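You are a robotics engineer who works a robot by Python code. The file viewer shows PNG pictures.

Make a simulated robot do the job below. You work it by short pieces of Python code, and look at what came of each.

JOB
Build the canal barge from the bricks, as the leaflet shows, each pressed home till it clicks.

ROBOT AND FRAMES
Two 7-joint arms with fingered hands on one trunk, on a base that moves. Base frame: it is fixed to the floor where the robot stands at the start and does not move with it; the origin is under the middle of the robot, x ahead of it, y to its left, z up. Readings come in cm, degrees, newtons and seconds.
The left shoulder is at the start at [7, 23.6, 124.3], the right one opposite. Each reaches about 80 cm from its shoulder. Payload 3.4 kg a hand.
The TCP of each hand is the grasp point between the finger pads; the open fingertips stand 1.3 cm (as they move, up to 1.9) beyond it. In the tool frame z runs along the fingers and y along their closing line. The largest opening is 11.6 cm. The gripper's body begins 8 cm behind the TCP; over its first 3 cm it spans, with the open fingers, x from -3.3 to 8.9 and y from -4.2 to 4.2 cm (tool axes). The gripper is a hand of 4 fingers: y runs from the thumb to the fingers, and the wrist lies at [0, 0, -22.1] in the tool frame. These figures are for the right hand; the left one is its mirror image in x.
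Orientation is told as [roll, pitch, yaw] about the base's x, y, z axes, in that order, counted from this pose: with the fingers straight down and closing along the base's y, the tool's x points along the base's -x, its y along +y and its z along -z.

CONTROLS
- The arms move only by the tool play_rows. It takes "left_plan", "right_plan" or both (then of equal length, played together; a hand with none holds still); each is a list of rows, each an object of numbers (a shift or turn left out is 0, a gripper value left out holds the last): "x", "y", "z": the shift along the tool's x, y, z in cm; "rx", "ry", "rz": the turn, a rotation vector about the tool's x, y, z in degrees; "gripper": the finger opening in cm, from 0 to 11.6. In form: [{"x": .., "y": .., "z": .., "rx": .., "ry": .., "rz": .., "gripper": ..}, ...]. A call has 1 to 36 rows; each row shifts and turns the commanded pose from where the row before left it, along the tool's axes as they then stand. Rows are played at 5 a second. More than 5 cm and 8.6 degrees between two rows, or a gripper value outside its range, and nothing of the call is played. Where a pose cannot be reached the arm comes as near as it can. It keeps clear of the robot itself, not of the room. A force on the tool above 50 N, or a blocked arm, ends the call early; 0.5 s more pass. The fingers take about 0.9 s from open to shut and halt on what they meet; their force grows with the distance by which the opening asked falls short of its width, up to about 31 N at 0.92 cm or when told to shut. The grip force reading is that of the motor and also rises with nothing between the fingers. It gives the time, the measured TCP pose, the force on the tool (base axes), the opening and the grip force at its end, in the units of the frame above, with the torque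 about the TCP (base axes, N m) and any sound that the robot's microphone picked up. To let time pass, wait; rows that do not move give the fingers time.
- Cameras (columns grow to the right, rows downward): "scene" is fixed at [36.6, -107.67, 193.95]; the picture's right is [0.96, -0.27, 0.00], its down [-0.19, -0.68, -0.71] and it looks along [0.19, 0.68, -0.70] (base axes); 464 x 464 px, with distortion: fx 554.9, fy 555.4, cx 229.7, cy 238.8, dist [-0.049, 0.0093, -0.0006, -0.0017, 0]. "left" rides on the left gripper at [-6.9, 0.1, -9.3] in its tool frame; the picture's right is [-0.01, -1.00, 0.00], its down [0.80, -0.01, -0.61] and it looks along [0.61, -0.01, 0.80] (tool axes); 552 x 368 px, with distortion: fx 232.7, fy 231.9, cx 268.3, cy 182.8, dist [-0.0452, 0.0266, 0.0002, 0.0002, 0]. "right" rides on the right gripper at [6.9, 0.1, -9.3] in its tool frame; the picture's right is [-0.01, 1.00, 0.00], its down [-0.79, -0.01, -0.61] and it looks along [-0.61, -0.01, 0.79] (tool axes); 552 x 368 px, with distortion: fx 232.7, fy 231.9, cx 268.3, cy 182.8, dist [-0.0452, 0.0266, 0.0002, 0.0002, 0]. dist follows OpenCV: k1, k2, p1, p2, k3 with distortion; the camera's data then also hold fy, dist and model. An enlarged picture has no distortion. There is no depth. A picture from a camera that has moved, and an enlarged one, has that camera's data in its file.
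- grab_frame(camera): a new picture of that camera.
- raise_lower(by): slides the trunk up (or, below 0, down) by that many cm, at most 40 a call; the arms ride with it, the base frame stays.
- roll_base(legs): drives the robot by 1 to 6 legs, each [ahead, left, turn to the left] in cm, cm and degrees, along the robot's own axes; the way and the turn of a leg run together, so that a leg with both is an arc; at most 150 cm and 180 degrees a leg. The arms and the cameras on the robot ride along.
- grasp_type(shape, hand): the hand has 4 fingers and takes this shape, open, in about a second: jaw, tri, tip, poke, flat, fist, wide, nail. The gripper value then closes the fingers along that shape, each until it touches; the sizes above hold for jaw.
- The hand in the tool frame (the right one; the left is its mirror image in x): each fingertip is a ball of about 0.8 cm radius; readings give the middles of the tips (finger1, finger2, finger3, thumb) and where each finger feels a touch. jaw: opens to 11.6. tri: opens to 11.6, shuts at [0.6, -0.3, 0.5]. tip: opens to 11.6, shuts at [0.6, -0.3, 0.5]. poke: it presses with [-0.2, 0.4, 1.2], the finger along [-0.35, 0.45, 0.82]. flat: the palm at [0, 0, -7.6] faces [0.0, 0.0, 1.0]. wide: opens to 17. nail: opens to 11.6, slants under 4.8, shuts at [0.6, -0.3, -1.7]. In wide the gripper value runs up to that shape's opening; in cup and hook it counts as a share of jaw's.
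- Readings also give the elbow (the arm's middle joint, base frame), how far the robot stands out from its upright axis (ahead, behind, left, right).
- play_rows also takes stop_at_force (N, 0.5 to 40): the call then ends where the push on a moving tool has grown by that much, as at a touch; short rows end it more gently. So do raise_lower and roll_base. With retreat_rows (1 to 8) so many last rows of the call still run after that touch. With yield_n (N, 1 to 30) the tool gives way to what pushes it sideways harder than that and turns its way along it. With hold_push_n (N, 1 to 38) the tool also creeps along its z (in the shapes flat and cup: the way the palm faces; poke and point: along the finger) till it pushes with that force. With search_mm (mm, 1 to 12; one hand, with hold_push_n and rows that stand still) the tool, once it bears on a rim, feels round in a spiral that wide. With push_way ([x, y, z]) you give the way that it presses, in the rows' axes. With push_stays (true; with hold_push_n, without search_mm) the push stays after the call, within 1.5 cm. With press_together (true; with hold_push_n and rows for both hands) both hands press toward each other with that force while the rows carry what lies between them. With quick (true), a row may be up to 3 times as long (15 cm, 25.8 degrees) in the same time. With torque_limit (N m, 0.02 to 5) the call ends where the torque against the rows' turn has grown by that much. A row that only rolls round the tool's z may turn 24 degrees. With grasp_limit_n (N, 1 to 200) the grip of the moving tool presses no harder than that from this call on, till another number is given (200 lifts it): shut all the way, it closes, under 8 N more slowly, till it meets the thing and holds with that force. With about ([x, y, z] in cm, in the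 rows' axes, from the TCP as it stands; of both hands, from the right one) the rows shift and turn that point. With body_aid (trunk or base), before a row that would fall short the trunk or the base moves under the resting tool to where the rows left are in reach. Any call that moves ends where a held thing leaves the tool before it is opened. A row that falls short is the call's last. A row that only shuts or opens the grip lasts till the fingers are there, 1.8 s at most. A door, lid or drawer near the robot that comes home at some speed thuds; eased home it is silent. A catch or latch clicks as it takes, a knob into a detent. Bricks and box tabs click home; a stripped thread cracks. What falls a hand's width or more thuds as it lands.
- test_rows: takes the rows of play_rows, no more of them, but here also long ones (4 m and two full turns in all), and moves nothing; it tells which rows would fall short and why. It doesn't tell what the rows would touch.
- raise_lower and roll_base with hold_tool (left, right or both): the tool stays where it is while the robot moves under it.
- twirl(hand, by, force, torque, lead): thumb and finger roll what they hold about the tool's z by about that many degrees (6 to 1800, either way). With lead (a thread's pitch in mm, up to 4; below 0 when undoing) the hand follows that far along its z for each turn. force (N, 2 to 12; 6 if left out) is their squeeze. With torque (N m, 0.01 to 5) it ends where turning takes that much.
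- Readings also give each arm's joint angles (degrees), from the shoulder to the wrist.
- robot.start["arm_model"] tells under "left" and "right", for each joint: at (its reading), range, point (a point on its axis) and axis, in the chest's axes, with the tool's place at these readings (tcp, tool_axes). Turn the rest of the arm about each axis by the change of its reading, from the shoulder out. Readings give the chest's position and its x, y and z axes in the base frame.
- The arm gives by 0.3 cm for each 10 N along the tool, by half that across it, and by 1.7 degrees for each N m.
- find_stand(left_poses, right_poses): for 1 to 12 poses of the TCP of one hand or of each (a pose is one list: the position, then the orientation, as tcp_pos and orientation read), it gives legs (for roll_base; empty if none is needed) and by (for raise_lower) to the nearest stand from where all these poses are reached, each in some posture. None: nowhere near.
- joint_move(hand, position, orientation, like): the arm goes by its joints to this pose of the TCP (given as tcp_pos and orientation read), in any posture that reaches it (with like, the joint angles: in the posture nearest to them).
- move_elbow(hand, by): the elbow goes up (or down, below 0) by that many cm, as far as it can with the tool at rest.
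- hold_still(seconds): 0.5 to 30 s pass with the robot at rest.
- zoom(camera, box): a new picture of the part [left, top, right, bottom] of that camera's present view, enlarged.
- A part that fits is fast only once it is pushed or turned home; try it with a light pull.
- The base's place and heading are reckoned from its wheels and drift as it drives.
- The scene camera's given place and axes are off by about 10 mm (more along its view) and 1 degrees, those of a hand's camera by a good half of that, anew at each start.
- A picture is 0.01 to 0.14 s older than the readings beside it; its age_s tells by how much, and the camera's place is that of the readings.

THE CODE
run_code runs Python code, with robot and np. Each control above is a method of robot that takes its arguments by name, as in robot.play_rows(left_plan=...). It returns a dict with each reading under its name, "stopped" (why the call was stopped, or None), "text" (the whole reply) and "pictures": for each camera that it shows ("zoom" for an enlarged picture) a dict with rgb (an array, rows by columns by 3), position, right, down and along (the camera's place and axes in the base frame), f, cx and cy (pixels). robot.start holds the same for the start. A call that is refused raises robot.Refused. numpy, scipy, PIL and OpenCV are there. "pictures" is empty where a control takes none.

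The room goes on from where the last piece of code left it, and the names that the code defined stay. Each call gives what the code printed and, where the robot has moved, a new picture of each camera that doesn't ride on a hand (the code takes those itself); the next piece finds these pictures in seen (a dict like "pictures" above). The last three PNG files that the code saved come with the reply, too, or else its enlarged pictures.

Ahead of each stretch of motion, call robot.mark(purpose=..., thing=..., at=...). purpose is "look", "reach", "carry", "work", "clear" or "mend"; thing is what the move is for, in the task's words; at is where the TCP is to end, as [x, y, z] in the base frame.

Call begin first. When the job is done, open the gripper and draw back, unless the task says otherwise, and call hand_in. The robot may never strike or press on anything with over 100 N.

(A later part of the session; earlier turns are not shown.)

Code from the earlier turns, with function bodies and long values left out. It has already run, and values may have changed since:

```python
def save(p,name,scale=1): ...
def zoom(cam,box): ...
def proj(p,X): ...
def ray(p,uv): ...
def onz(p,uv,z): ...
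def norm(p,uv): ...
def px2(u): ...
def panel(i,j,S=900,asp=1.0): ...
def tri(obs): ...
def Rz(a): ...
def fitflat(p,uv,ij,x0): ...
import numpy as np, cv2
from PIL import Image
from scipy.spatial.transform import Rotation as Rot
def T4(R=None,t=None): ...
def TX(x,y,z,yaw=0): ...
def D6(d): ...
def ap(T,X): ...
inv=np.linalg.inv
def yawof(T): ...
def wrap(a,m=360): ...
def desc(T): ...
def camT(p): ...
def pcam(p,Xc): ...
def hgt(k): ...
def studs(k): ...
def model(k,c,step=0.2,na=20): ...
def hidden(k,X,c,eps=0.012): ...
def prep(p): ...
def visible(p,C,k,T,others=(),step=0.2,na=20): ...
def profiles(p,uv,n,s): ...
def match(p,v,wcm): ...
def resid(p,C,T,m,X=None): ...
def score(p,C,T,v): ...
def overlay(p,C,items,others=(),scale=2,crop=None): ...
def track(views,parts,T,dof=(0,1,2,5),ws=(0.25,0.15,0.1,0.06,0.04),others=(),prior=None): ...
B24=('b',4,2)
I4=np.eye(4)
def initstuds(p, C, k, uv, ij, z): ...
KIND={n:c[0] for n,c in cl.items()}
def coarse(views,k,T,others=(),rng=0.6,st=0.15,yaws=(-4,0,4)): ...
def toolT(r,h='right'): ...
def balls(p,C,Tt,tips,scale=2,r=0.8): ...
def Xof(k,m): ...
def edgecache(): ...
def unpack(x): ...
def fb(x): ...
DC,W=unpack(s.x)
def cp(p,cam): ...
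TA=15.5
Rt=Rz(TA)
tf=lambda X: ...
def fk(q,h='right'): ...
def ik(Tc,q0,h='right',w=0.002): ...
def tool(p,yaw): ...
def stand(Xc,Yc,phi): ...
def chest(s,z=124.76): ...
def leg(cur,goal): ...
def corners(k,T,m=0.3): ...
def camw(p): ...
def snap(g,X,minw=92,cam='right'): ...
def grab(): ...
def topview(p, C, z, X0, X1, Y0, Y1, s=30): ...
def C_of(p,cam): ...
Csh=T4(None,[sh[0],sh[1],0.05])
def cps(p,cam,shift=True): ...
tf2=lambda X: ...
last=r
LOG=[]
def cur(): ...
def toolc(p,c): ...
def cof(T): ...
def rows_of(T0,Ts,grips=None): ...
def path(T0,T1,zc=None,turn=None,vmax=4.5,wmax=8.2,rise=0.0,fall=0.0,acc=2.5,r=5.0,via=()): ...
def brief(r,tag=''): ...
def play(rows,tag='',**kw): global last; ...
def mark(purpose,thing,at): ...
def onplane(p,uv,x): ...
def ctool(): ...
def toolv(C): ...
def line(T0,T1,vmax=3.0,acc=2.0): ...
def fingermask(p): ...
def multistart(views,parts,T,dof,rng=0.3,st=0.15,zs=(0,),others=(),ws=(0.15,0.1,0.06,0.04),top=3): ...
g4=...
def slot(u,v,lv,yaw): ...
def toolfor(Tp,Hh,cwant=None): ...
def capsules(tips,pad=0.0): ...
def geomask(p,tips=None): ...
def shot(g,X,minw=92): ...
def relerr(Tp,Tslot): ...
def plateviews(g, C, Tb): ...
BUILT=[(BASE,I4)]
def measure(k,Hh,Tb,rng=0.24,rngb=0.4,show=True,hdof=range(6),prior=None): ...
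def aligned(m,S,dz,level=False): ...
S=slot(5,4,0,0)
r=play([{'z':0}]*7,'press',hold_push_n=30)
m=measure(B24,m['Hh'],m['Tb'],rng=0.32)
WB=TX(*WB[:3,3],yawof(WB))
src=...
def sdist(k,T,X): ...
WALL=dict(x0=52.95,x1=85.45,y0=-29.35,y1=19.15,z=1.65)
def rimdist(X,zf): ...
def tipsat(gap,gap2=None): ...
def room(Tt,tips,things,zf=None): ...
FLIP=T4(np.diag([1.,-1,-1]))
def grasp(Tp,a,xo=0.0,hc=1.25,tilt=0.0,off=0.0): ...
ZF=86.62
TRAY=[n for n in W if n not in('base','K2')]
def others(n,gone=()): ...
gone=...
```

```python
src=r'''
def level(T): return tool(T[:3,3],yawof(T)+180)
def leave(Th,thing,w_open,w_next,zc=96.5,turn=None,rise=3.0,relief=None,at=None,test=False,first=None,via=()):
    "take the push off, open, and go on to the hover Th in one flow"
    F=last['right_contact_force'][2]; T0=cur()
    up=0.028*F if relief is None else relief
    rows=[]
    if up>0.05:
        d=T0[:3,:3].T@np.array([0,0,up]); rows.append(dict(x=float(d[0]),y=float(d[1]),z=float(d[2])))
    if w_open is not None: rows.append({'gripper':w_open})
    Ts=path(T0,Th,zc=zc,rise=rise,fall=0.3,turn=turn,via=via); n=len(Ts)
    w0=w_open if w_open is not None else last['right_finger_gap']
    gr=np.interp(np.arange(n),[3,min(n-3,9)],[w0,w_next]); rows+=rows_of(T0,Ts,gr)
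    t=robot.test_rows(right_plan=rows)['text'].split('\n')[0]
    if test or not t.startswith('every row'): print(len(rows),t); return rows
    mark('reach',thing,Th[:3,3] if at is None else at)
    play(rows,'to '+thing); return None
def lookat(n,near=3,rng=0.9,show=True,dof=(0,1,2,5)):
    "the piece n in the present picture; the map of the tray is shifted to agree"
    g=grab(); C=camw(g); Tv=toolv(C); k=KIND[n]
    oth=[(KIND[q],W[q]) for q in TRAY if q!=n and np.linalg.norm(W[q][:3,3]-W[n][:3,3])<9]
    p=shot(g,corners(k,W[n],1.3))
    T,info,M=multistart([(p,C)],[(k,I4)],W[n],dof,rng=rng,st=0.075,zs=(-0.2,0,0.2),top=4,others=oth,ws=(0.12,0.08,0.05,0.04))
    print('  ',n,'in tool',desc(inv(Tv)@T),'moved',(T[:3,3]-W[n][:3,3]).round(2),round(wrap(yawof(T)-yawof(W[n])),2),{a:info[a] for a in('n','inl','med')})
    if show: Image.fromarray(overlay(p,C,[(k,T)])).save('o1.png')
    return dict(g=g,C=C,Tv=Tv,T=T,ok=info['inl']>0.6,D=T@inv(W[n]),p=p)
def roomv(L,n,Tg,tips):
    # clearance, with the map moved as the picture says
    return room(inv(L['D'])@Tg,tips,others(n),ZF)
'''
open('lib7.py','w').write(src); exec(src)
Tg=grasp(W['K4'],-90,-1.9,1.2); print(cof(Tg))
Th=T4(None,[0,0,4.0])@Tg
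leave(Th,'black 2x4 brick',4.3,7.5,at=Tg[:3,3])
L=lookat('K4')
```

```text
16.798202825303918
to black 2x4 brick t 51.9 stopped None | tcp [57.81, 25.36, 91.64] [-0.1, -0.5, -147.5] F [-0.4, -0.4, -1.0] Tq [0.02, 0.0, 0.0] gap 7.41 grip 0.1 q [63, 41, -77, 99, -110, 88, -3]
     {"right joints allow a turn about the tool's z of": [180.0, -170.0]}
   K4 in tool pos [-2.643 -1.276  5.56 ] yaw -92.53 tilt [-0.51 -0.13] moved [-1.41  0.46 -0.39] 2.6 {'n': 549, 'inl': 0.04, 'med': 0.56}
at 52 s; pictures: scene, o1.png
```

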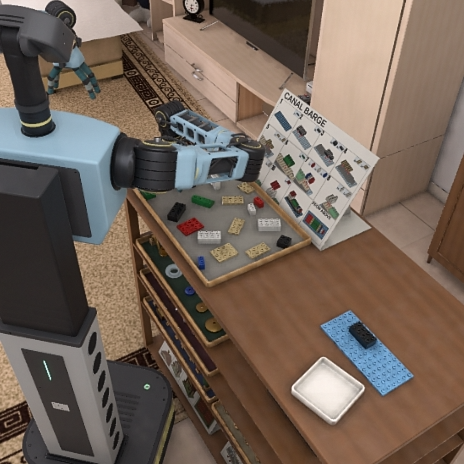

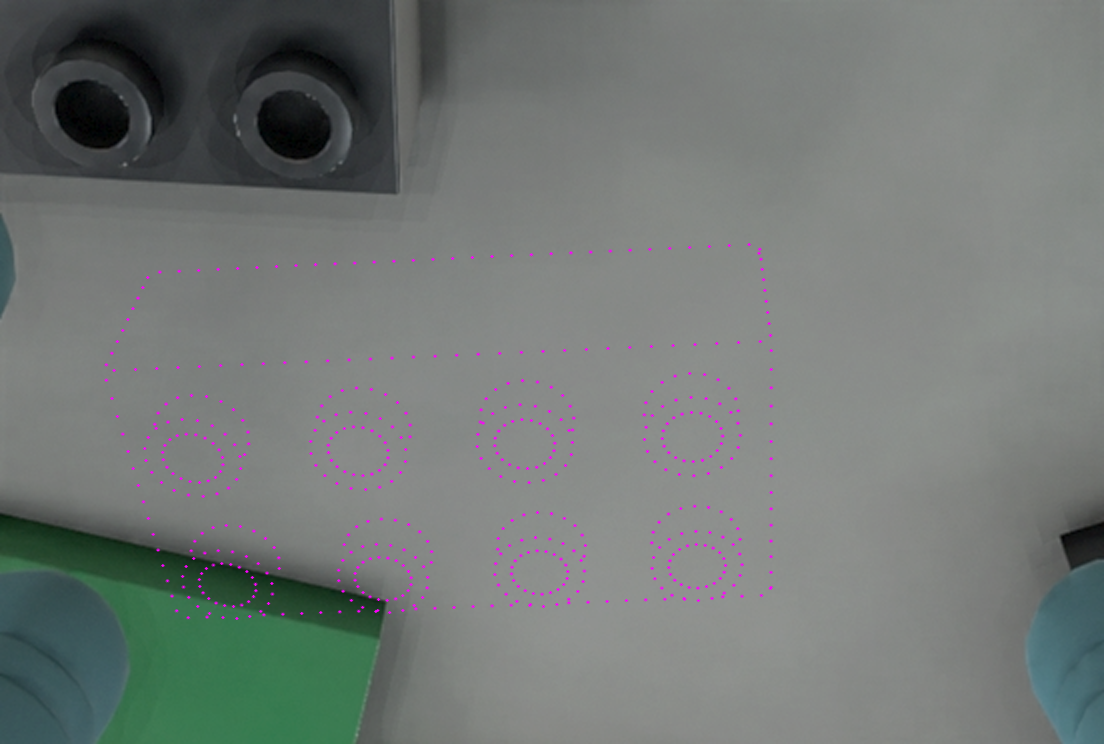

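```python
save(L['g'],'h.png',2); s_=zoom('scene',[135,140,315,290]); 
Image.fromarray(overlay(s_,Csh@camT(s_)@DC['s'],[(KIND[n],W[n]) for n in TRAY])).save('s.png')
print(Th[:3,3],last['right_elbow'],last['chest position'],last['robot x, y, heading'])
rows=LOG[-1][1]; T=toolT(LOG[-2][3]); print(len(rows))
for r_ in rows:
    T=T@D6([r_.get(k,0) for k in('x','y','z','rx','ry','rz')]); print((T[:3,3]@Rt).round(1),round(cof(T)),r_.get('gripper'))
```

```text
[57.96640995 25.47961056 92.25      ] [69.88, -1.44, 115.53] [23.36, -8.94, 125.63] [22.68, -7.7, 63.2]
24
[ 76.1 -62.6  89.2] -90 None
[ 76.1 -62.6  89.2] -90 4.3
[ 76.1 -62.6  89.5] -90 4.3
[ 76.1 -62.6  91.2] -90 4.3
[ 76.  -62.2  93.7] -90 4.3
[ 75.5 -59.4  95.9] -86 4.3
[ 74.7 -55.2  96.9] -79 4.83
[ 73.9 -51.   97.3] -73 5.37
[ 73.1 -46.7  97.3] -67 5.9
[ 72.3 -42.4  97.3] -60 6.43
[ 71.5 -38.1  97.3] -54 6.97
[ 70.7 -33.9  97.3] -47 7.5
[ 69.9 -29.6  97.3] -41 7.5
[ 69.1 -25.3  97.3] -35 7.5
[ 68.3 -21.   97.3] -28 7.5
[ 67.5 -16.8  97.3] -22 7.5
[ 66.7 -12.5  97.3] -15 7.5
[65.9 -8.2 97.3] -9 7.5
[65.1 -3.9 97.3] -3 7.5
[64.3  0.3 97.1] 4 7.5
[63.5  4.6 96.5] 10 7.5
[62.8  8.4 94.9] 16 7.5
[62.7  9.1 93.4] 17 7.5
[62.7  9.1 93.1] 17 7.5
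at 52 s; pictures: h.png, s.png
```

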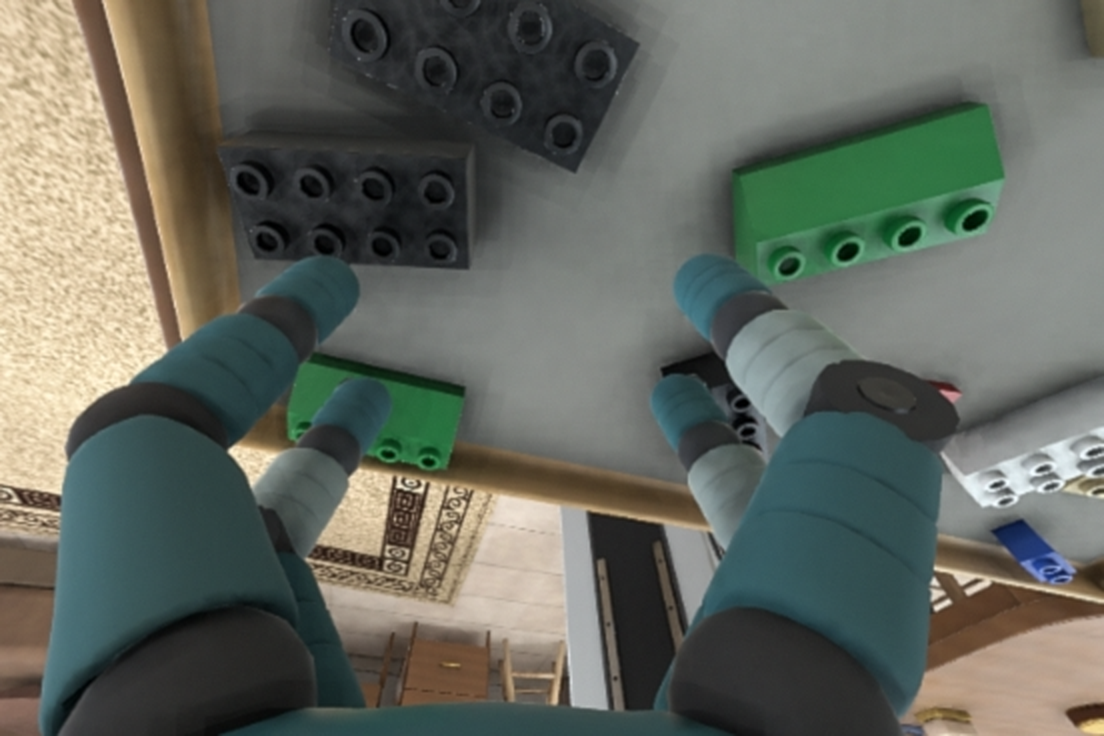

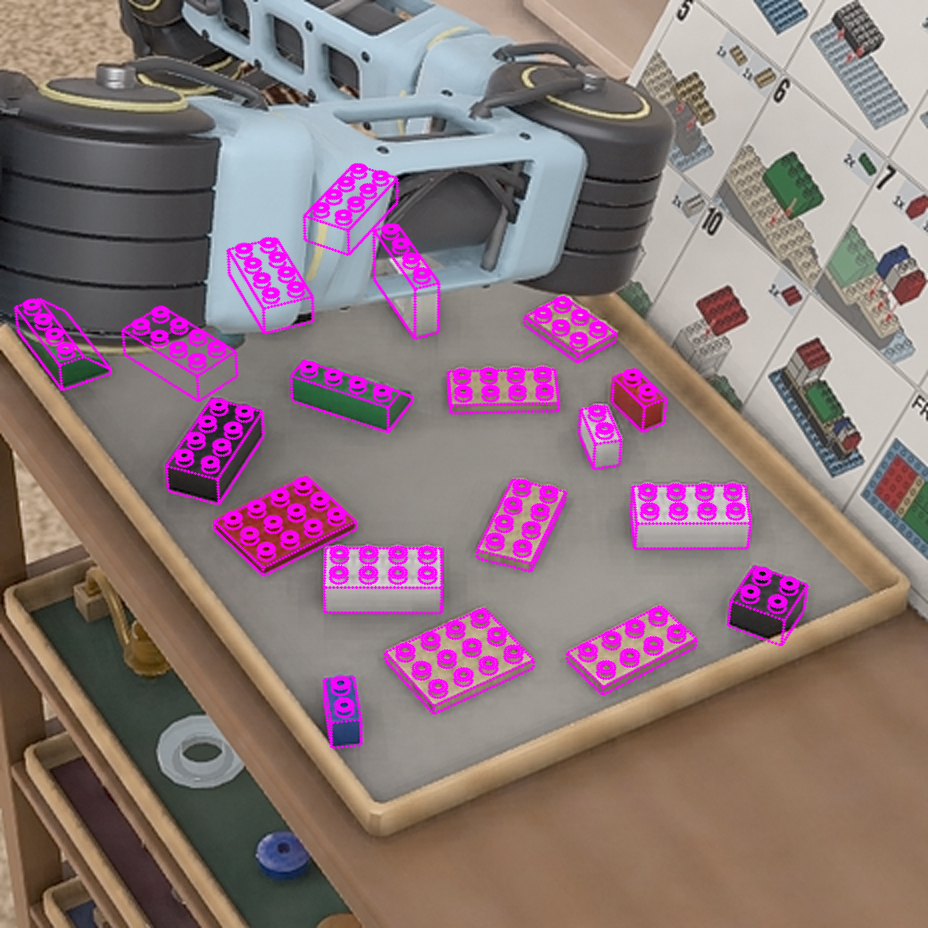

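```python
import glob
fs=sorted(glob.glob('*scene*')+glob.glob('../*scene*')); print(fs[-14:],len(glob.glob('*')))
ims=[Image.open(f).convert('RGB').crop((130,140,250,230)).resize((360,270),Image.LANCZOS) for f in fs[-12:] if f.endswith('png')]
Wd=Image.new('RGB',(360*4,270*3))
for i,im in enumerate(ims): Wd.paste(im,(360*(i%4),270*(i//4)))
Wd.save('o1.png'); save(g4,'o2.png',2)
```

```text
[] 33
at 52 s; pictures: o1.png, o2.png
```

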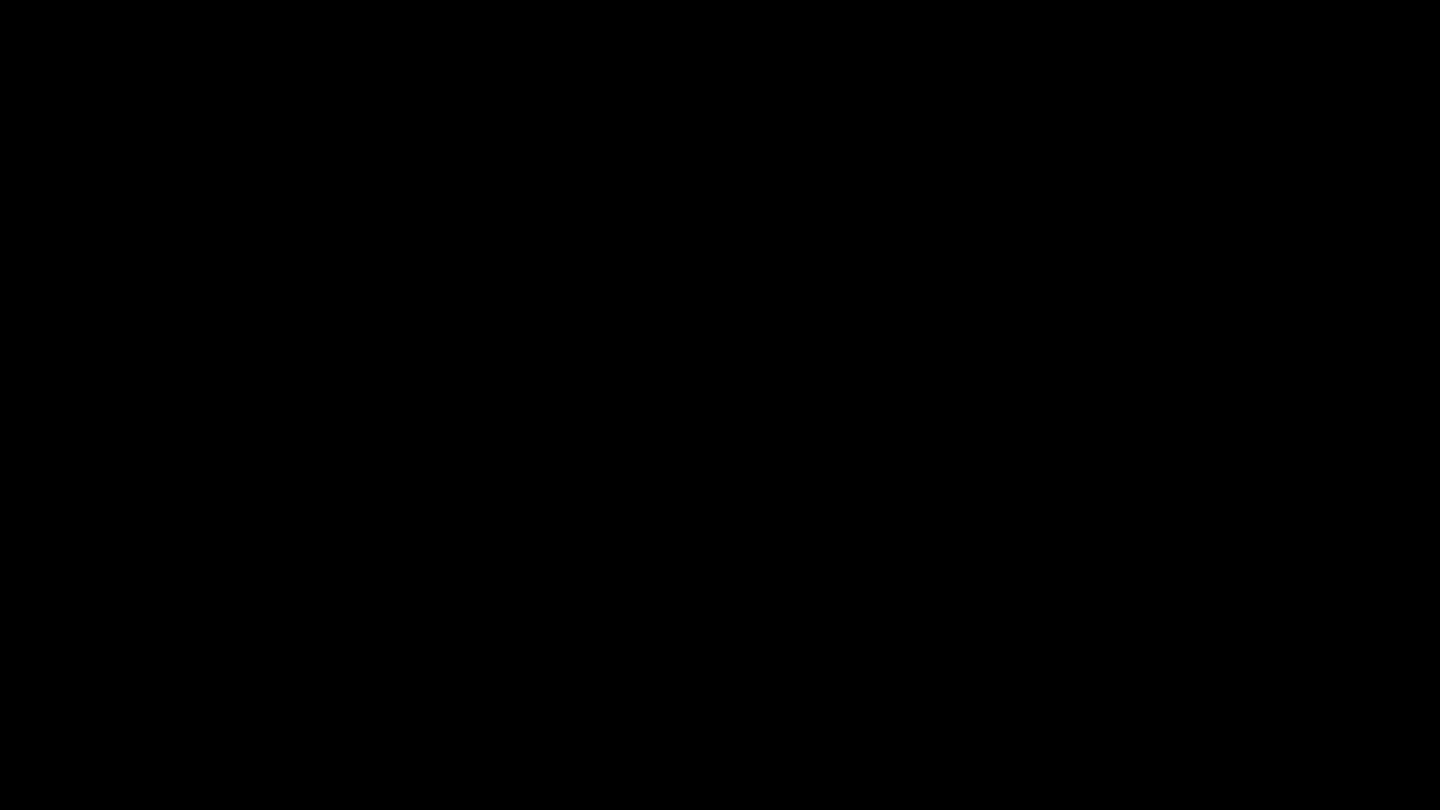

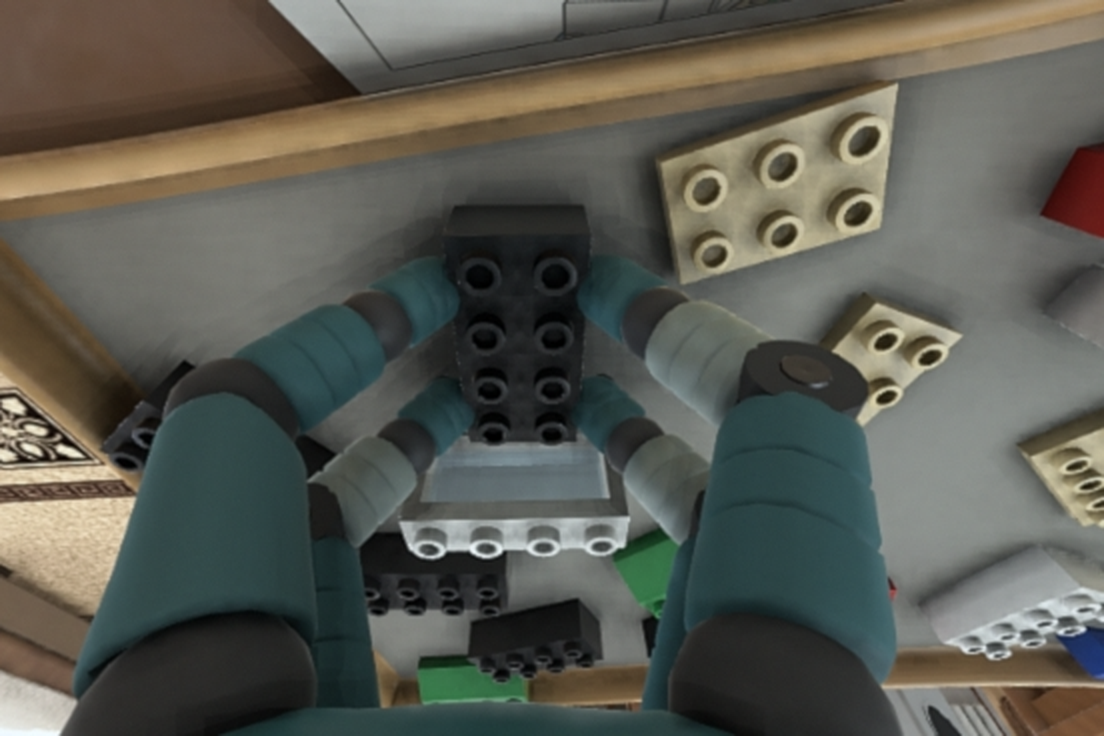

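```python
g=L['g']; C=L['C']; Tv=L['Tv']; NEW={}
NEW['K4']=initstuds(g,C,B24,px2([(438,189),(250,180)]),[(0,0),(3,0)],ZF)
for n in('K4','K3','G1','G2','Wa'):
    T0_=NEW.get(n,W[n]); p=shot(g,corners(KIND[n],T0_,1.0))
    T,info,M=multistart([(p,C)],[(KIND[n],I4)],T0_,(0,1,2,5),rng=0.6,st=0.075,zs=(-0.2,0,0.2),top=4,ws=(0.12,0.08,0.05,0.04)); NEW[n]=T
    print(n,tf2(T[:3,3]),round(yawof(T)-TA,1),(T[:3,3]-W[n][:3,3]).round(2),round(wrap(yawof(T)-yawof(W[n])),2),info['inl'])
D=np.mean([NEW[n][:3,3]-W[n][:3,3] for n in('K3','G1','G2')],axis=0); print(D)
W['K4']=T4(None,-D)@NEW['K4']
def options(n,gone=(),hc=1.2,tilt=0):
    k=KIND[n]
    for a,L_ in((90,k[1]),(-90,k[1]),(0,k[2]),(180,k[2])):
        L_=L_*1.6-.05; Tg=grasp(W[n],a,-1.9,hc,tilt)
        print(n,'pair across %.1f'%L_,'free side',round(cof(Tg)),room(Tg,tipsat(L_+1.0),others(n,gone),ZF),room(Tg,tipsat(L_-1.3,L_),others(n,gone),ZF))
    for off in(-1,-0.5,0,0.5,1):
        Tg=grasp(W[n],0,0,hc,0,off); print(n,'four, across the width, off',off,round(cof(Tg)),room(Tg,tipsat(k[2]*1.6+0.9),others(n,gone),ZF))
    Tg=grasp(W[n],90,0,hc); print(n,'corners',room(Tg,tipsat(k[1]*1.6+0.6),others(n,gone),ZF))
options('K3'); options('K5'); options('K4',['K3']); options('K1',['K3'])
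```

```text
K4 [[63.69 13.95 86.65]] 103.1 [1.29 6.   0.03] -3.73 0.88
K3 [[68.36 11.32 86.62]] 81.8 [-0.19 -0.41 -0.  ] 0.02 0.8
G1 [[67.78  0.16 86.61]] 123.2 [-0.21 -0.4  -0.01] 0.03 0.81
G2 [[55.13 12.83 86.67]] 89.4 [-0.16 -0.33  0.05] 0.16 0.83
Wa [[ 61.18 -15.    86.58]] -30.3 [-0.21 -0.41 -0.04] 0.12 0.96
[-0.18502524 -0.37989943  0.01269552]
K3 pair across 6.4 free side 172 [(-0.33, 'K4'), (1.43, 'rim')] [(-0.74, 'K4'), (2.14, 'rim')]
K3 pair across 6.4 free side -8 [(-0.56, 'K1'), (1.84, 'WN')] [(0.02, 'K1'), (1.83, 'WN')]
K3 pair across 3.2 free side 82 [(-1.15, 'K4'), (0.15, 'K1')] [(-0.85, 'K4'), (0.63, 'K1')]
K3 pair across 3.2 free side -98 [(-1.15, 'K4'), (0.97, 'WN')] [(-0.85, 'K4'), (1.03, 'WN')]
K3 four, across the width, off -1 82 [(-0.94, 'K4'), (0.92, 'WN')]
K3 four, across the width, off -0.5 82 [(-0.77, 'K4'), (0.96, 'WN')]
K3 four, across the width, off 0 82 [(-0.76, 'K4'), (0.93, 'WN')]
K3 four, across the width, off 0.5 82 [(-0.59, 'K4'), (0.89, 'WN')]
K3 four, across the width, off 1 82 [(-0.73, 'K4'), (0.62, 'K1')]
K3 corners [(1.26, 'K1'), (1.38, 'K4')]
K5 pair across 6.4 free side 129 [(-1.11, 'rim'), (1.58, 'R34')] [(-0.3, 'rim'), (1.78, 'R34')]
K5 pair across 6.4 free side -51 [(-0.48, 'R34'), (0.94, 'G1')] [(-0.61, 'R34'), (1.38, 'rim')]
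K5 pair across 3.2 free side 39 [(1.39, 'R34'), (1.89, 'G1')] [(1.72, 'R34'), (1.96, 'G1')]
K5 pair across 3.2 free side -141 [(-0.22, 'R34'), (-0.12, 'rim')] [(0.36, 'rim'), (0.47, 'R34')]
K5 four, across the width, off -1 39 [(0.06, 'R34'), (0.51, 'rim')]
K5 four, across the width, off -0.5 39 [(0.28, 'R34'), (0.8, 'rim')]
K5 four, across the width, off 0 39 [(0.51, 'R34'), (1.12, 'rim')]
K5 four, across the width, off 0.5 39 [(0.75, 'R34'), (1.46, 'rim')]
K5 four, across the width, off 1 39 [(1.0, 'R34'), (1.82, 'rim')]
K5 corners [(0.12, 'R34'), (0.18, 'rim')]
K4 pair across 6.4 free side -167 [(-0.36, 'rim'), (1.92, 'G2')] [(0.05, 'rim'), (1.75, 'G2')]
K4 pair across 6.4 free side 13 [(-1.22, 'rim'), (5.09, 'WN')] [(-0.24, 'rim'), (5.12, 'WN')]
K4 pair across 3.2 free side 103 [(-0.31, 'rim'), (2.4, 'G2')] [(-0.08, 'rim'), (2.99, 'G2')]
K4 pair across 3.2 free side -77 [(3.04, 'G2'), (3.19, 'rim')] [(3.26, 'rim'), (3.33, 'G2')]
K4 four, across the width, off -1 103 [(2.35, 'rim'), (2.91, 'G2')]
K4 four, across the width, off -0.5 103 [(1.9, 'rim'), (2.82, 'G2')]
K4 four, across the width, off 0 103 [(1.46, 'rim'), (2.74, 'G2')]
K4 four, across the width, off 0.5 103 [(1.03, 'rim'), (2.65, 'G2')]
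K4 four, across the width, off 1 103 [(0.56, 'rim'), (2.54, 'G2')]
K4 corners [(-0.63, 'rim'), (3.66, 'G2')]
K1 pair across 6.4 free side 121 [(-3.34, 'rim'), (3.21, 'WN')] [(-2.79, 'rim'), (3.2, 'WN')]
K1 pair across 6.4 free side -59 [(-0.56, 'WN'), (-0.09, 'rim')] [(-0.51, 'WN'), (0.14, 'rim')]
K1 pair across 3.2 free side 31 [(-2.33, 'rim'), (2.49, 'WN')] [(-1.43, 'rim'), (2.53, 'WN')]
K1 pair across 3.2 free side -149 [(-0.56, 'WN'), (-0.39, 'rim')] [(-0.28, 'WN'), (-0.1, 'rim')]
K1 four, across the width, off -1 31 [(-0.81, 'rim'), (-0.08, 'WN')]
K1 four, across the width, off -0.5 31 [(-1.07, 'rim'), (0.26, 'WN')]
K1 four, across the width, off 0 31 [(-1.33, 'rim'), (0.69, 'WN')]
K1 four, across the width, off 0.5 31 [(-1.59, 'rim'), (1.15, 'WN')]
K1 four, across the width, off 1 31 [(-1.85, 'rim'), (1.62, 'WN')]
K1 corners [(-1.63, 'rim'), (1.3, 'WN')]
at 52 s; pictures: 168_zoom.png, 169_zoom.png, 170_zoom.png
```

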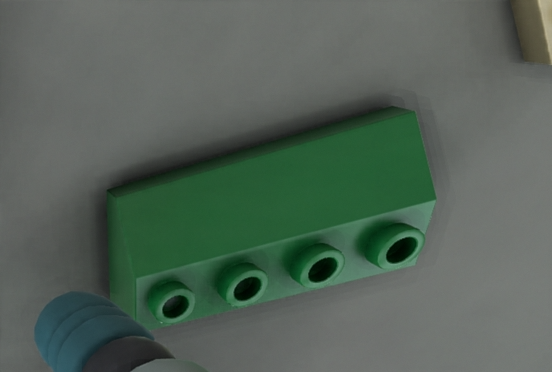

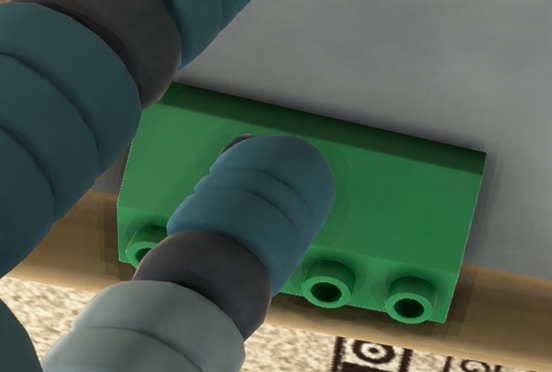

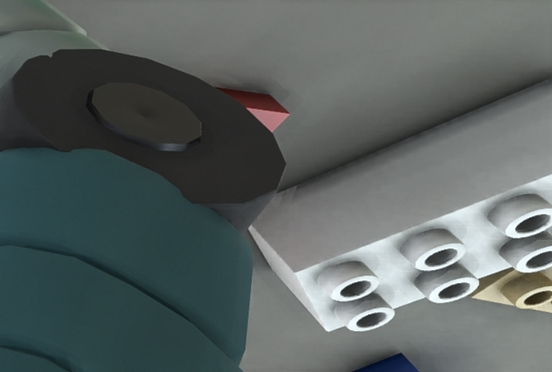

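```python
import itertools
def bestgrasp(n,a,xo,hc,gone=(),tilts=(0,8,14,20),offs=(-0.6,-0.3,0,0.3,0.6),off0=0.0,want=0.4,top=4,dyaws=(-6,0,6),length=None):
    k=KIND[n]; L_=(k[1] if abs(a)%180==90 else k[2])*1.6-.05 if length is None else length; out=[]; oth={q:v for q,v in others(n,gone).items() if np.linalg.norm(v[1][:3,3]-W[n][:3,3])<14}
    for tilt,off,dya,(mg,dy) in itertools.product(tilts,offs,dyaws,((1.1,0),(0.7,0),(1.0,0.25),(1.0,-0.25))):
        Tg=grasp(W[n],a,xo,hc,tilt,off0+off)@TX(xo,dy,0,dya)@TX(-xo,0,0)
        c1=room(Tg,tipsat(L_+mg),oth,ZF)[0]; sh_=tipsat(L_,L_-1.3) if xo>0 else tipsat(L_-1.3,L_); c2=room(Tg,sh_,oth,ZF)[0]
        c=min(c1[0],c2[0]+0.1,(mg/2-abs(dy))+0.1)
        out.append((round(min(c,want)-0.006*tilt-0.15*abs(off)-0.015*abs(dya),2),dict(tilt=tilt,off=off,dyaw=dya,mg=mg,dy=dy),c1,c2))
    out.sort(key=lambda a:-a[0]); 
    for o in out[:top]: print(n,'c',round(cof(grasp(W[n],a,xo,hc))),o)
bestgrasp('K3',-90,-1.9,1.2); bestgrasp('K3',-90,1.9,1.2); bestgrasp('K4',-90,1.9,1.2); bestgrasp('K5',90,1.9,1.2)
```

```text
K3 c -8 (0.22, {'tilt': 0, 'off': -0.6, 'dyaw': -6, 'mg': 1.1, 'dy': 0}, (0.52, 'K1'), (0.53, 'K1'))
K3 c -8 (0.22, {'tilt': 0, 'off': -0.6, 'dyaw': -6, 'mg': 0.7, 'dy': 0}, (0.49, 'K1'), (0.53, 'K1'))
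K3 c -8 (0.19, {'tilt': 20, 'off': -0.6, 'dyaw': 0, 'mg': 1.1, 'dy': 0}, (0.41, 'K1'), (0.99, 'K1'))
K3 c -8 (0.19, {'tilt': 20, 'off': -0.6, 'dyaw': 0, 'mg': 0.7, 'dy': 0}, (0.46, 'K1'), (0.99, 'K1'))
K3 c -8 (0.22, {'tilt': 0, 'off': 0.6, 'dyaw': 6, 'mg': 1.1, 'dy': 0}, (0.85, 'K4'), (0.3, 'K4'))
K3 c -8 (0.22, {'tilt': 0, 'off': 0.6, 'dyaw': 6, 'mg': 0.7, 'dy': 0}, (0.76, 'K4'), (0.3, 'K4'))
K3 c -8 (0.17, {'tilt': 0, 'off': 0.6, 'dyaw': 6, 'mg': 1.0, 'dy': -0.25}, (0.91, 'K4'), (0.39, 'K4'))
K3 c -8 (0.17, {'tilt': 8, 'off': 0.6, 'dyaw': 6, 'mg': 1.1, 'dy': 0}, (0.88, 'K4'), (0.33, 'K4'))
K4 c 13 (-0.04, {'tilt': 0, 'off': -0.6, 'dyaw': -6, 'mg': 1.0, 'dy': 0.25}, (0.14, 'rim'), (0.52, 'rim'))
K4 c 13 (-0.05, {'tilt': 0, 'off': -0.3, 'dyaw': -6, 'mg': 1.0, 'dy': 0.25}, (0.08, 'rim'), (0.45, 'rim'))
K4 c 13 (-0.07, {'tilt': 0, 'off': -0.6, 'dyaw': 0, 'mg': 1.0, 'dy': 0.25}, (0.02, 'rim'), (0.4, 'rim'))
K4 c 13 (-0.07, {'tilt': 0, 'off': 0, 'dyaw': -6, 'mg': 1.0, 'dy': 0.25}, (0.02, 'rim'), (0.39, 'rim'))
K5 c 129 (0.28, {'tilt': 20, 'off': 0, 'dyaw': 0, 'mg': 1.1, 'dy': 0}, (0.69, 'R34'), (0.7, 'R34'))
K5 c 129 (0.28, {'tilt': 20, 'off': 0, 'dyaw': 0, 'mg': 0.7, 'dy': 0}, (0.71, 'R34'), (0.7, 'R34'))
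K5 c 129 (0.27, {'tilt': 14, 'off': 0, 'dyaw': 0, 'mg': 0.7, 'dy': 0}, (0.35, 'R34'), (0.31, 'R34'))
K5 c 129 (0.27, {'tilt': 14, 'off': 0, 'dyaw': 0, 'mg': 1.0, 'dy': 0.25}, (0.35, 'R34'), (0.33, 'R34'))
at 52 s; pictures: none, as the robot has not moved
```

```python
for n in TRAY: W[n]=T4(None,D)@W[n]
for k_ in('x0','x1'): WALL[k_]+=(D@Rt)[0]
for k_ in('y0','y1'): WALL[k_]+=(D@Rt)[1]
def gpose(Tp,a,xo,hc,tilt=0,off=0,dyaw=0,dy=0): return grasp(Tp,a,xo,hc,tilt,off)@TX(xo,dy,0,dyaw)@TX(-xo,0,0)
GP=dict(a=-90,xo=1.9,hc=1.2,off=0.4,dyaw=5)
Tg=gpose(W['K3'],**GP); print(cof(Tg),room(Tg,tipsat(7.45),others('K3'),ZF),room(Tg,tipsat(6.35,5),others('K3'),ZF))
Th=T4(None,[0,0,2.7])@Tg
mark('reach','black 2x4 brick',Tg[:3,3])
play(rows_of(Tv,path(Tv,Th,via=[np.r_[Th[:2,3],Tv[2,3]]],acc=2)),'over K3')
L=lookat('K3',rng=0.45)
```

```text
-13.190630227169407 [(0.56, 'K4'), (1.24, 'rim')] [(0.02, 'K4'), (1.97, 'rim')]
over K3 t 53.5 stopped None | tcp [61.4, 29.3, 91.13] [0.0, 0.1, -177.8] F [-0.8, 0.3, 0.2] Tq [-0.01, 0.0, -0.01] gap 7.41 grip 0.1 q [63, 35, -74, 85, -112, 88, 18]
     {"right joints allow a turn about the tool's z of": [160.0, -190.0]}
   K3 in tool pos [1.373 0.036 4.59 ] yaw -95.18 tilt [0.08 0.08] moved [-0.07  0.19 -0.23] 0.04 {'n': 549, 'inl': 0.9, 'med': 0.38}
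at 54 s; pictures: scene, o1.png
```

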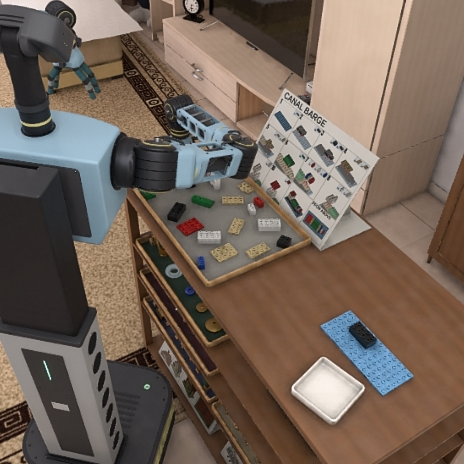

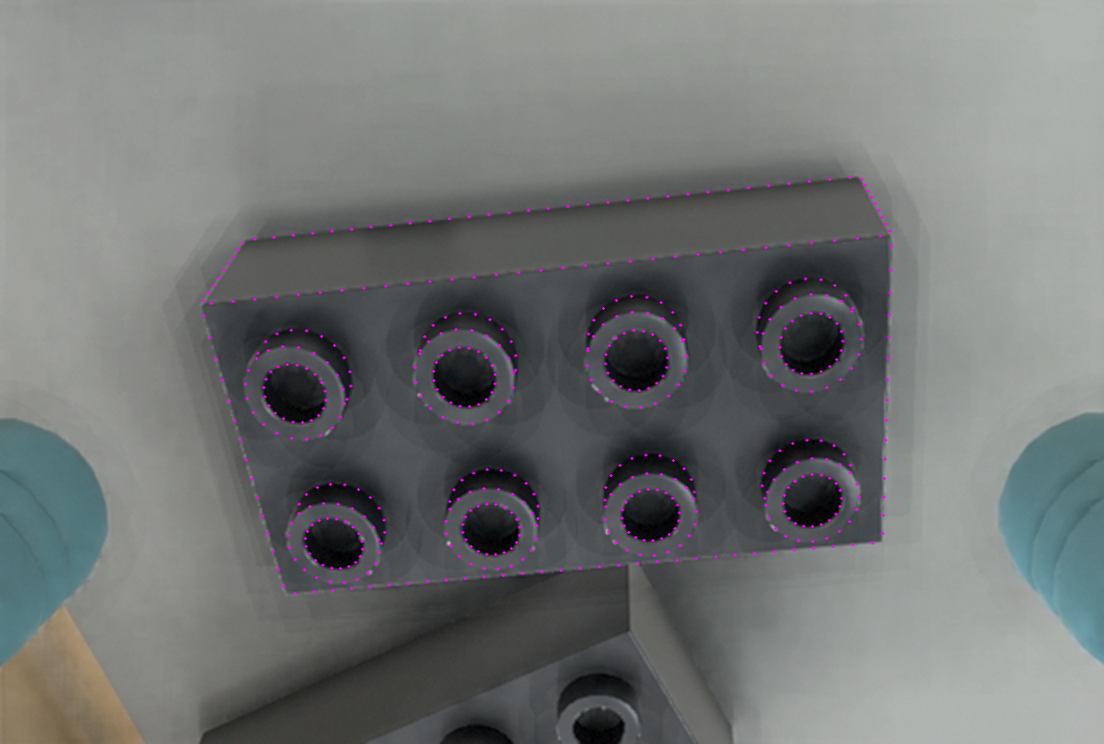

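```python
src=r'''
def held(k,H0,rng=0.4,show=True,dof=range(6)):
    g=grab(); C=camw(g); Tv=toolv(C); p=shot(g,corners(k,Tv@H0,1.0))
    T,info,M=multistart([(p,C)],[(k,I4)],Tv@H0,dof,rng=rng,st=0.08,zs=(-0.2,0,0.2),top=4,ws=(0.12,0.08,0.05,0.03,0.03)); Hh=inv(Tv)@T
    print('  held',desc(Hh),{a:info[a] for a in('n','inl','med')},'tips',last['right_fingertips'])
    if show: Image.fromarray(overlay(p,C,[(k,T)])).save('o1.png'); save(g,'h.png',1.5)
    return Hh
def keeptilt(Tv,Tg):
    # turn only about the upright, so that noise in the tilt does not enter
    T=Tg.copy(); T[:3,:3]=Rz(wrap(yawof(Tg)-yawof(Tv)))@Tv[:3,:3]; return T
def take(L,n,GP,close,force,extra=0.08):
    Tv=L['Tv']; Tg=keeptilt(Tv,gpose(L['T'],**GP)); Tg2=T4(None,[0,0,-extra])@Tg
    mid=np.r_[Tg[:2,3],Tv[2,3]-0.25*(Tv[2,3]-Tg[2,3])]
    rows=rows_of(Tv,path(Tv,Tg2,via=[mid],vmax=2.0,acc=1.5))+[{'gripper':close}]
    play(rows,'take '+n,grasp_limit_n=force)
    return held(KIND[n],inv(Tg)@L['T'])
'''
open('lib8.py','w').write(src); exec(src)
Hh=take(L,'K3',GP,5.4,7)
```

```text
take K3 t 56.3 stopped None | tcp [61.0, 29.37, 88.04] [0.0, 0.3, -177.7] F [-0.3, 0.8, 1.9] Tq [-0.06, -0.05, 0.0] gap 4.99 grip 1.8 q [61, 34, -76, 82, -114, 85, 18]
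     {"right joints allow a turn about the tool's z of": [160.0, -190.0]}
  held pos [1.646 0.006 1.618] yaw -92.72 tilt [0.84 1.1 ] {'n': 486, 'inl': 0.42, 'med': 0.83} tips [[1.94, 3.58, 0.54], [-1.93, 2.69, 0.42], [-1.86, -2.74, 0.38], [1.87, -3.57, 0.5]]
at 56 s; pictures: scene, o1.png, h.png
```

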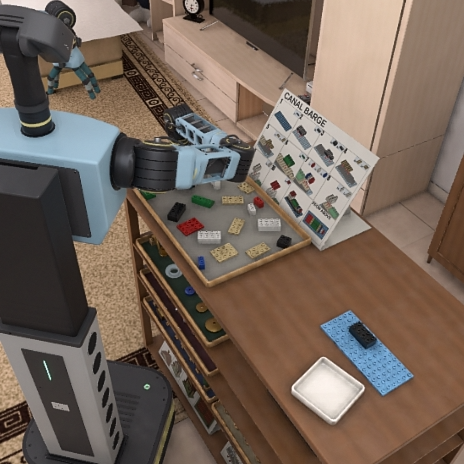

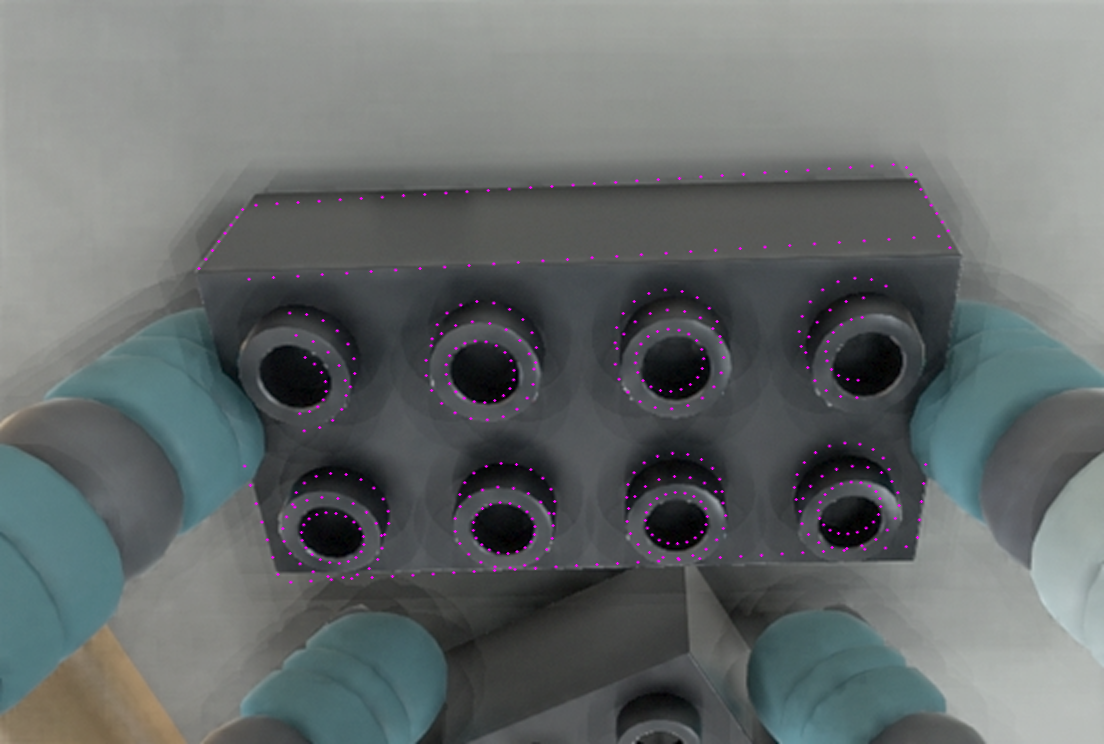

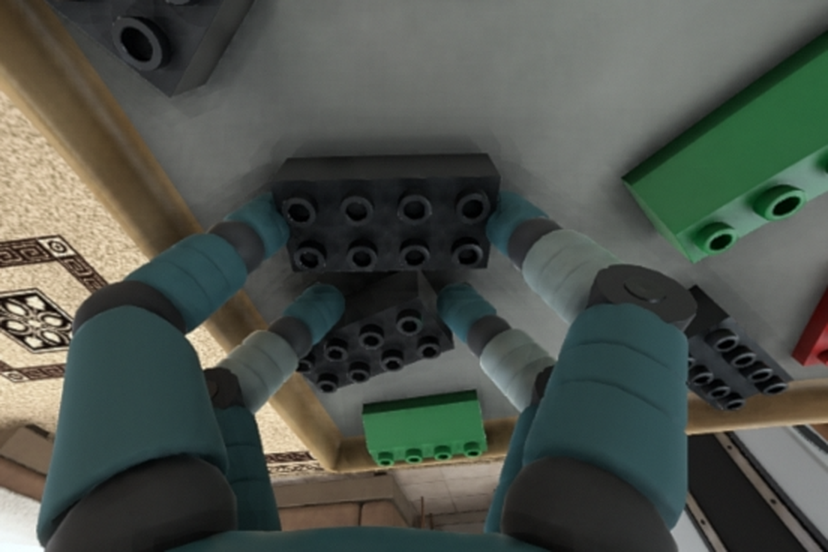

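```python
r=play([{'gripper':4.6}],'close',grasp_limit_n=7)
Hh=held(B24,Hh@TX(0,0,0,-1.5))
```

```text
close t 57.1 stopped None | tcp [60.99, 29.37, 88.02] [0.0, 0.3, -177.7] F [0.1, 0.4, 2.4] Tq [-0.06, -0.01, -0.01] gap 4.54 grip 2.5 q [61, 34, -76, 82, -114, 85, 18]
     {'right_mean force': [0.32, 0.59, 4.89], "right joints allow a turn about the tool's z of": [160.0, -190.0]}
  held pos [1.671 0.181 1.555] yaw -90.00 tilt [0.47 0.27] {'n': 475, 'inl': 0.9, 'med': 0.37} tips [[1.98, 3.64, 0.4], [-1.89, 1.95, 0.24], [-1.88, -2.19, 0.25], [1.88, -3.31, 0.43]]
at 57 s; pictures: scene, o1.png, h.png
```

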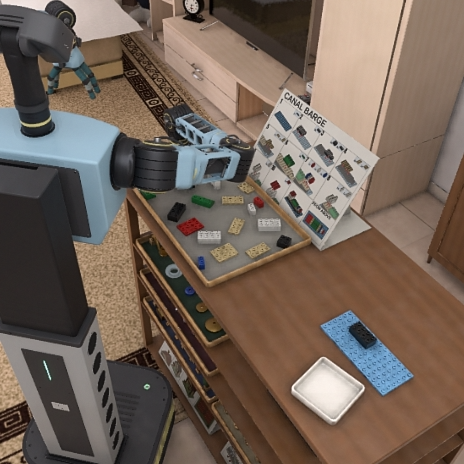

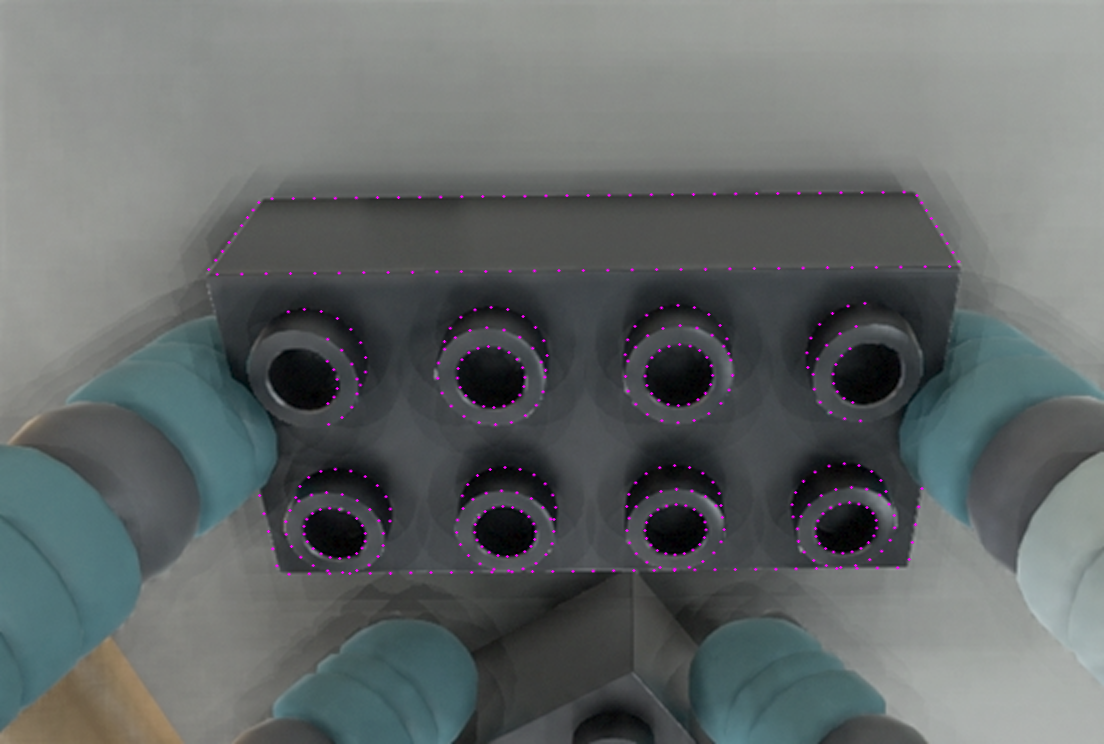

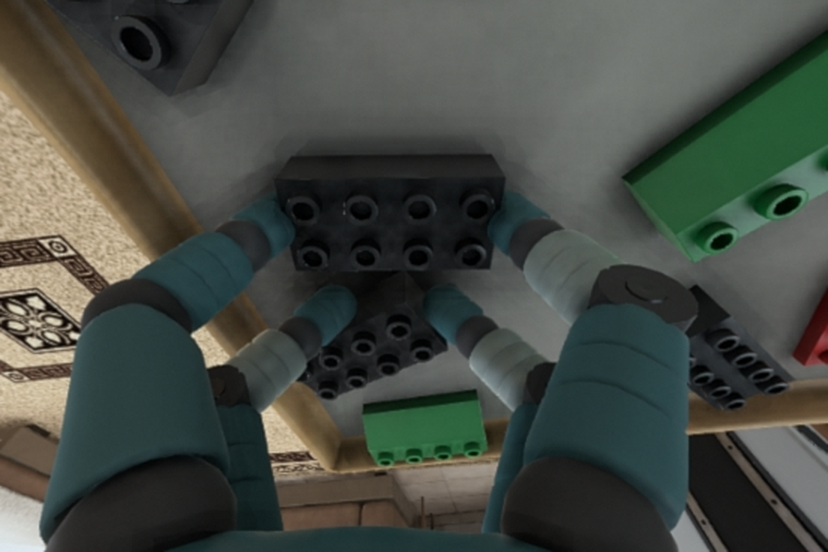

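```python
Tcmd=tool([56.25,20.30,112.4],63.3)
for tag,rows,kw,r in LOG:
    for r_ in rows: Tcmd=Tcmd@D6([r_.get(k,0) for k in('x','y','z','rx','ry','rz')])
    Tm=toolT(r); print('%-20s'%tag,(Tm[:3,3]-Tcmd[:3,3]).round(2),np.degrees(Rot.from_matrix(Tm[:3,:3]@Tcmd[:3,:3].T).as_rotvec()).round(2),'cmd tilt',np.degrees(Tcmd[:2,2]).round(2),r['right_contact_force'])
```

```text
hover K2             [-0.13  0.01 -0.07] [ 0.2   0.09 -0.11] cmd tilt [ 0.18 -0.09] [0.7, 0.2, -0.1]
down                 [-0.03  0.1   0.14] [ 0.2   0.09 -0.28] cmd tilt [ 0.18 -0.09] [0.1, 0.4, 0.2]
close                [0.04 0.02 0.84] [ 0.43 -0.19 -0.37] cmd tilt [ 0.18 -0.09] [2.6, 0.6, 7.9]
reopen               [0.06 0.3  0.02] [ 0.22 -0.11 -0.18] cmd tilt [ 0.18 -0.09] [0.0, 0.0, 0.4]
slide back           [-0.13  0.24 -0.12] [ 0.32 -0.1  -0.18] cmd tilt [ 0.18 -0.09] [-0.7, 0.3, 0.6]
down                 [ 0.04  0.22 -0.25] [-0.04  0.36 -0.38] cmd tilt [ 0.18 -0.09] [0.7, 0.0, -0.3]
close                [-0.08  0.29  0.07] [ 0.08  0.28 -0.38] cmd tilt [ 0.18 -0.09] [-0.2, 0.0, 0.8]
carry                [-0.01  0.21 -0.13] [-0.06  0.03  0.01] cmd tilt [ 0.28 -0.08] [0.8, 0.2, 0.2]
align                [-0.21  0.19 -0.23] [ 0.06 -0.04 -0.02] cmd tilt [ 0.28 -0.08] [0.2, 0.2, -1.2]
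align                [-0.25  0.16 -0.1 ] [ 0.13  0.08 -0.08] cmd tilt [ 0.28 -0.08] [-0.6, 0.5, 0.3]
press                [-0.08  0.56 -0.32] [ 0.13  0.08 -0.18] cmd tilt [ 0.28 -0.08] [-0.2, -0.1, -0.5]
press                [-0.12  0.44 -0.37] [ 0.09 -0.14 -0.18] cmd tilt [ 0.28 -0.08] [-0.8, 0.9, 18.5]
press                [-0.08  0.49 -0.72] [ 0.21 -0.21 -0.18] cmd tilt [ 0.28 -0.08] [-0.4, 1.4, 29.4]
to black 2x4 brick   [-0.04  0.45 -2.03] [0.02 0.27 0.02] cmd tilt [-0.21 -0.21] [-0.4, -0.4, -1.0]
over K3              [ 0.11  0.48 -1.75] [ 0.05  0.19 -0.22] cmd tilt [ 0.29 -0.04] [-0.8, 0.3, 0.2]
take K3              [-0.18  0.57 -1.81] [ 0.06 -0.01 -0.29] cmd tilt [ 0.29 -0.04] [-0.3, 0.8, 1.9]
close                [-0.19  0.57 -1.83] [ 0.06 -0.01 -0.29] cmd tilt [ 0.29 -0.04] [0.1, 0.4, 2.4]
at 57 s; pictures: none, as the robot has not moved
```

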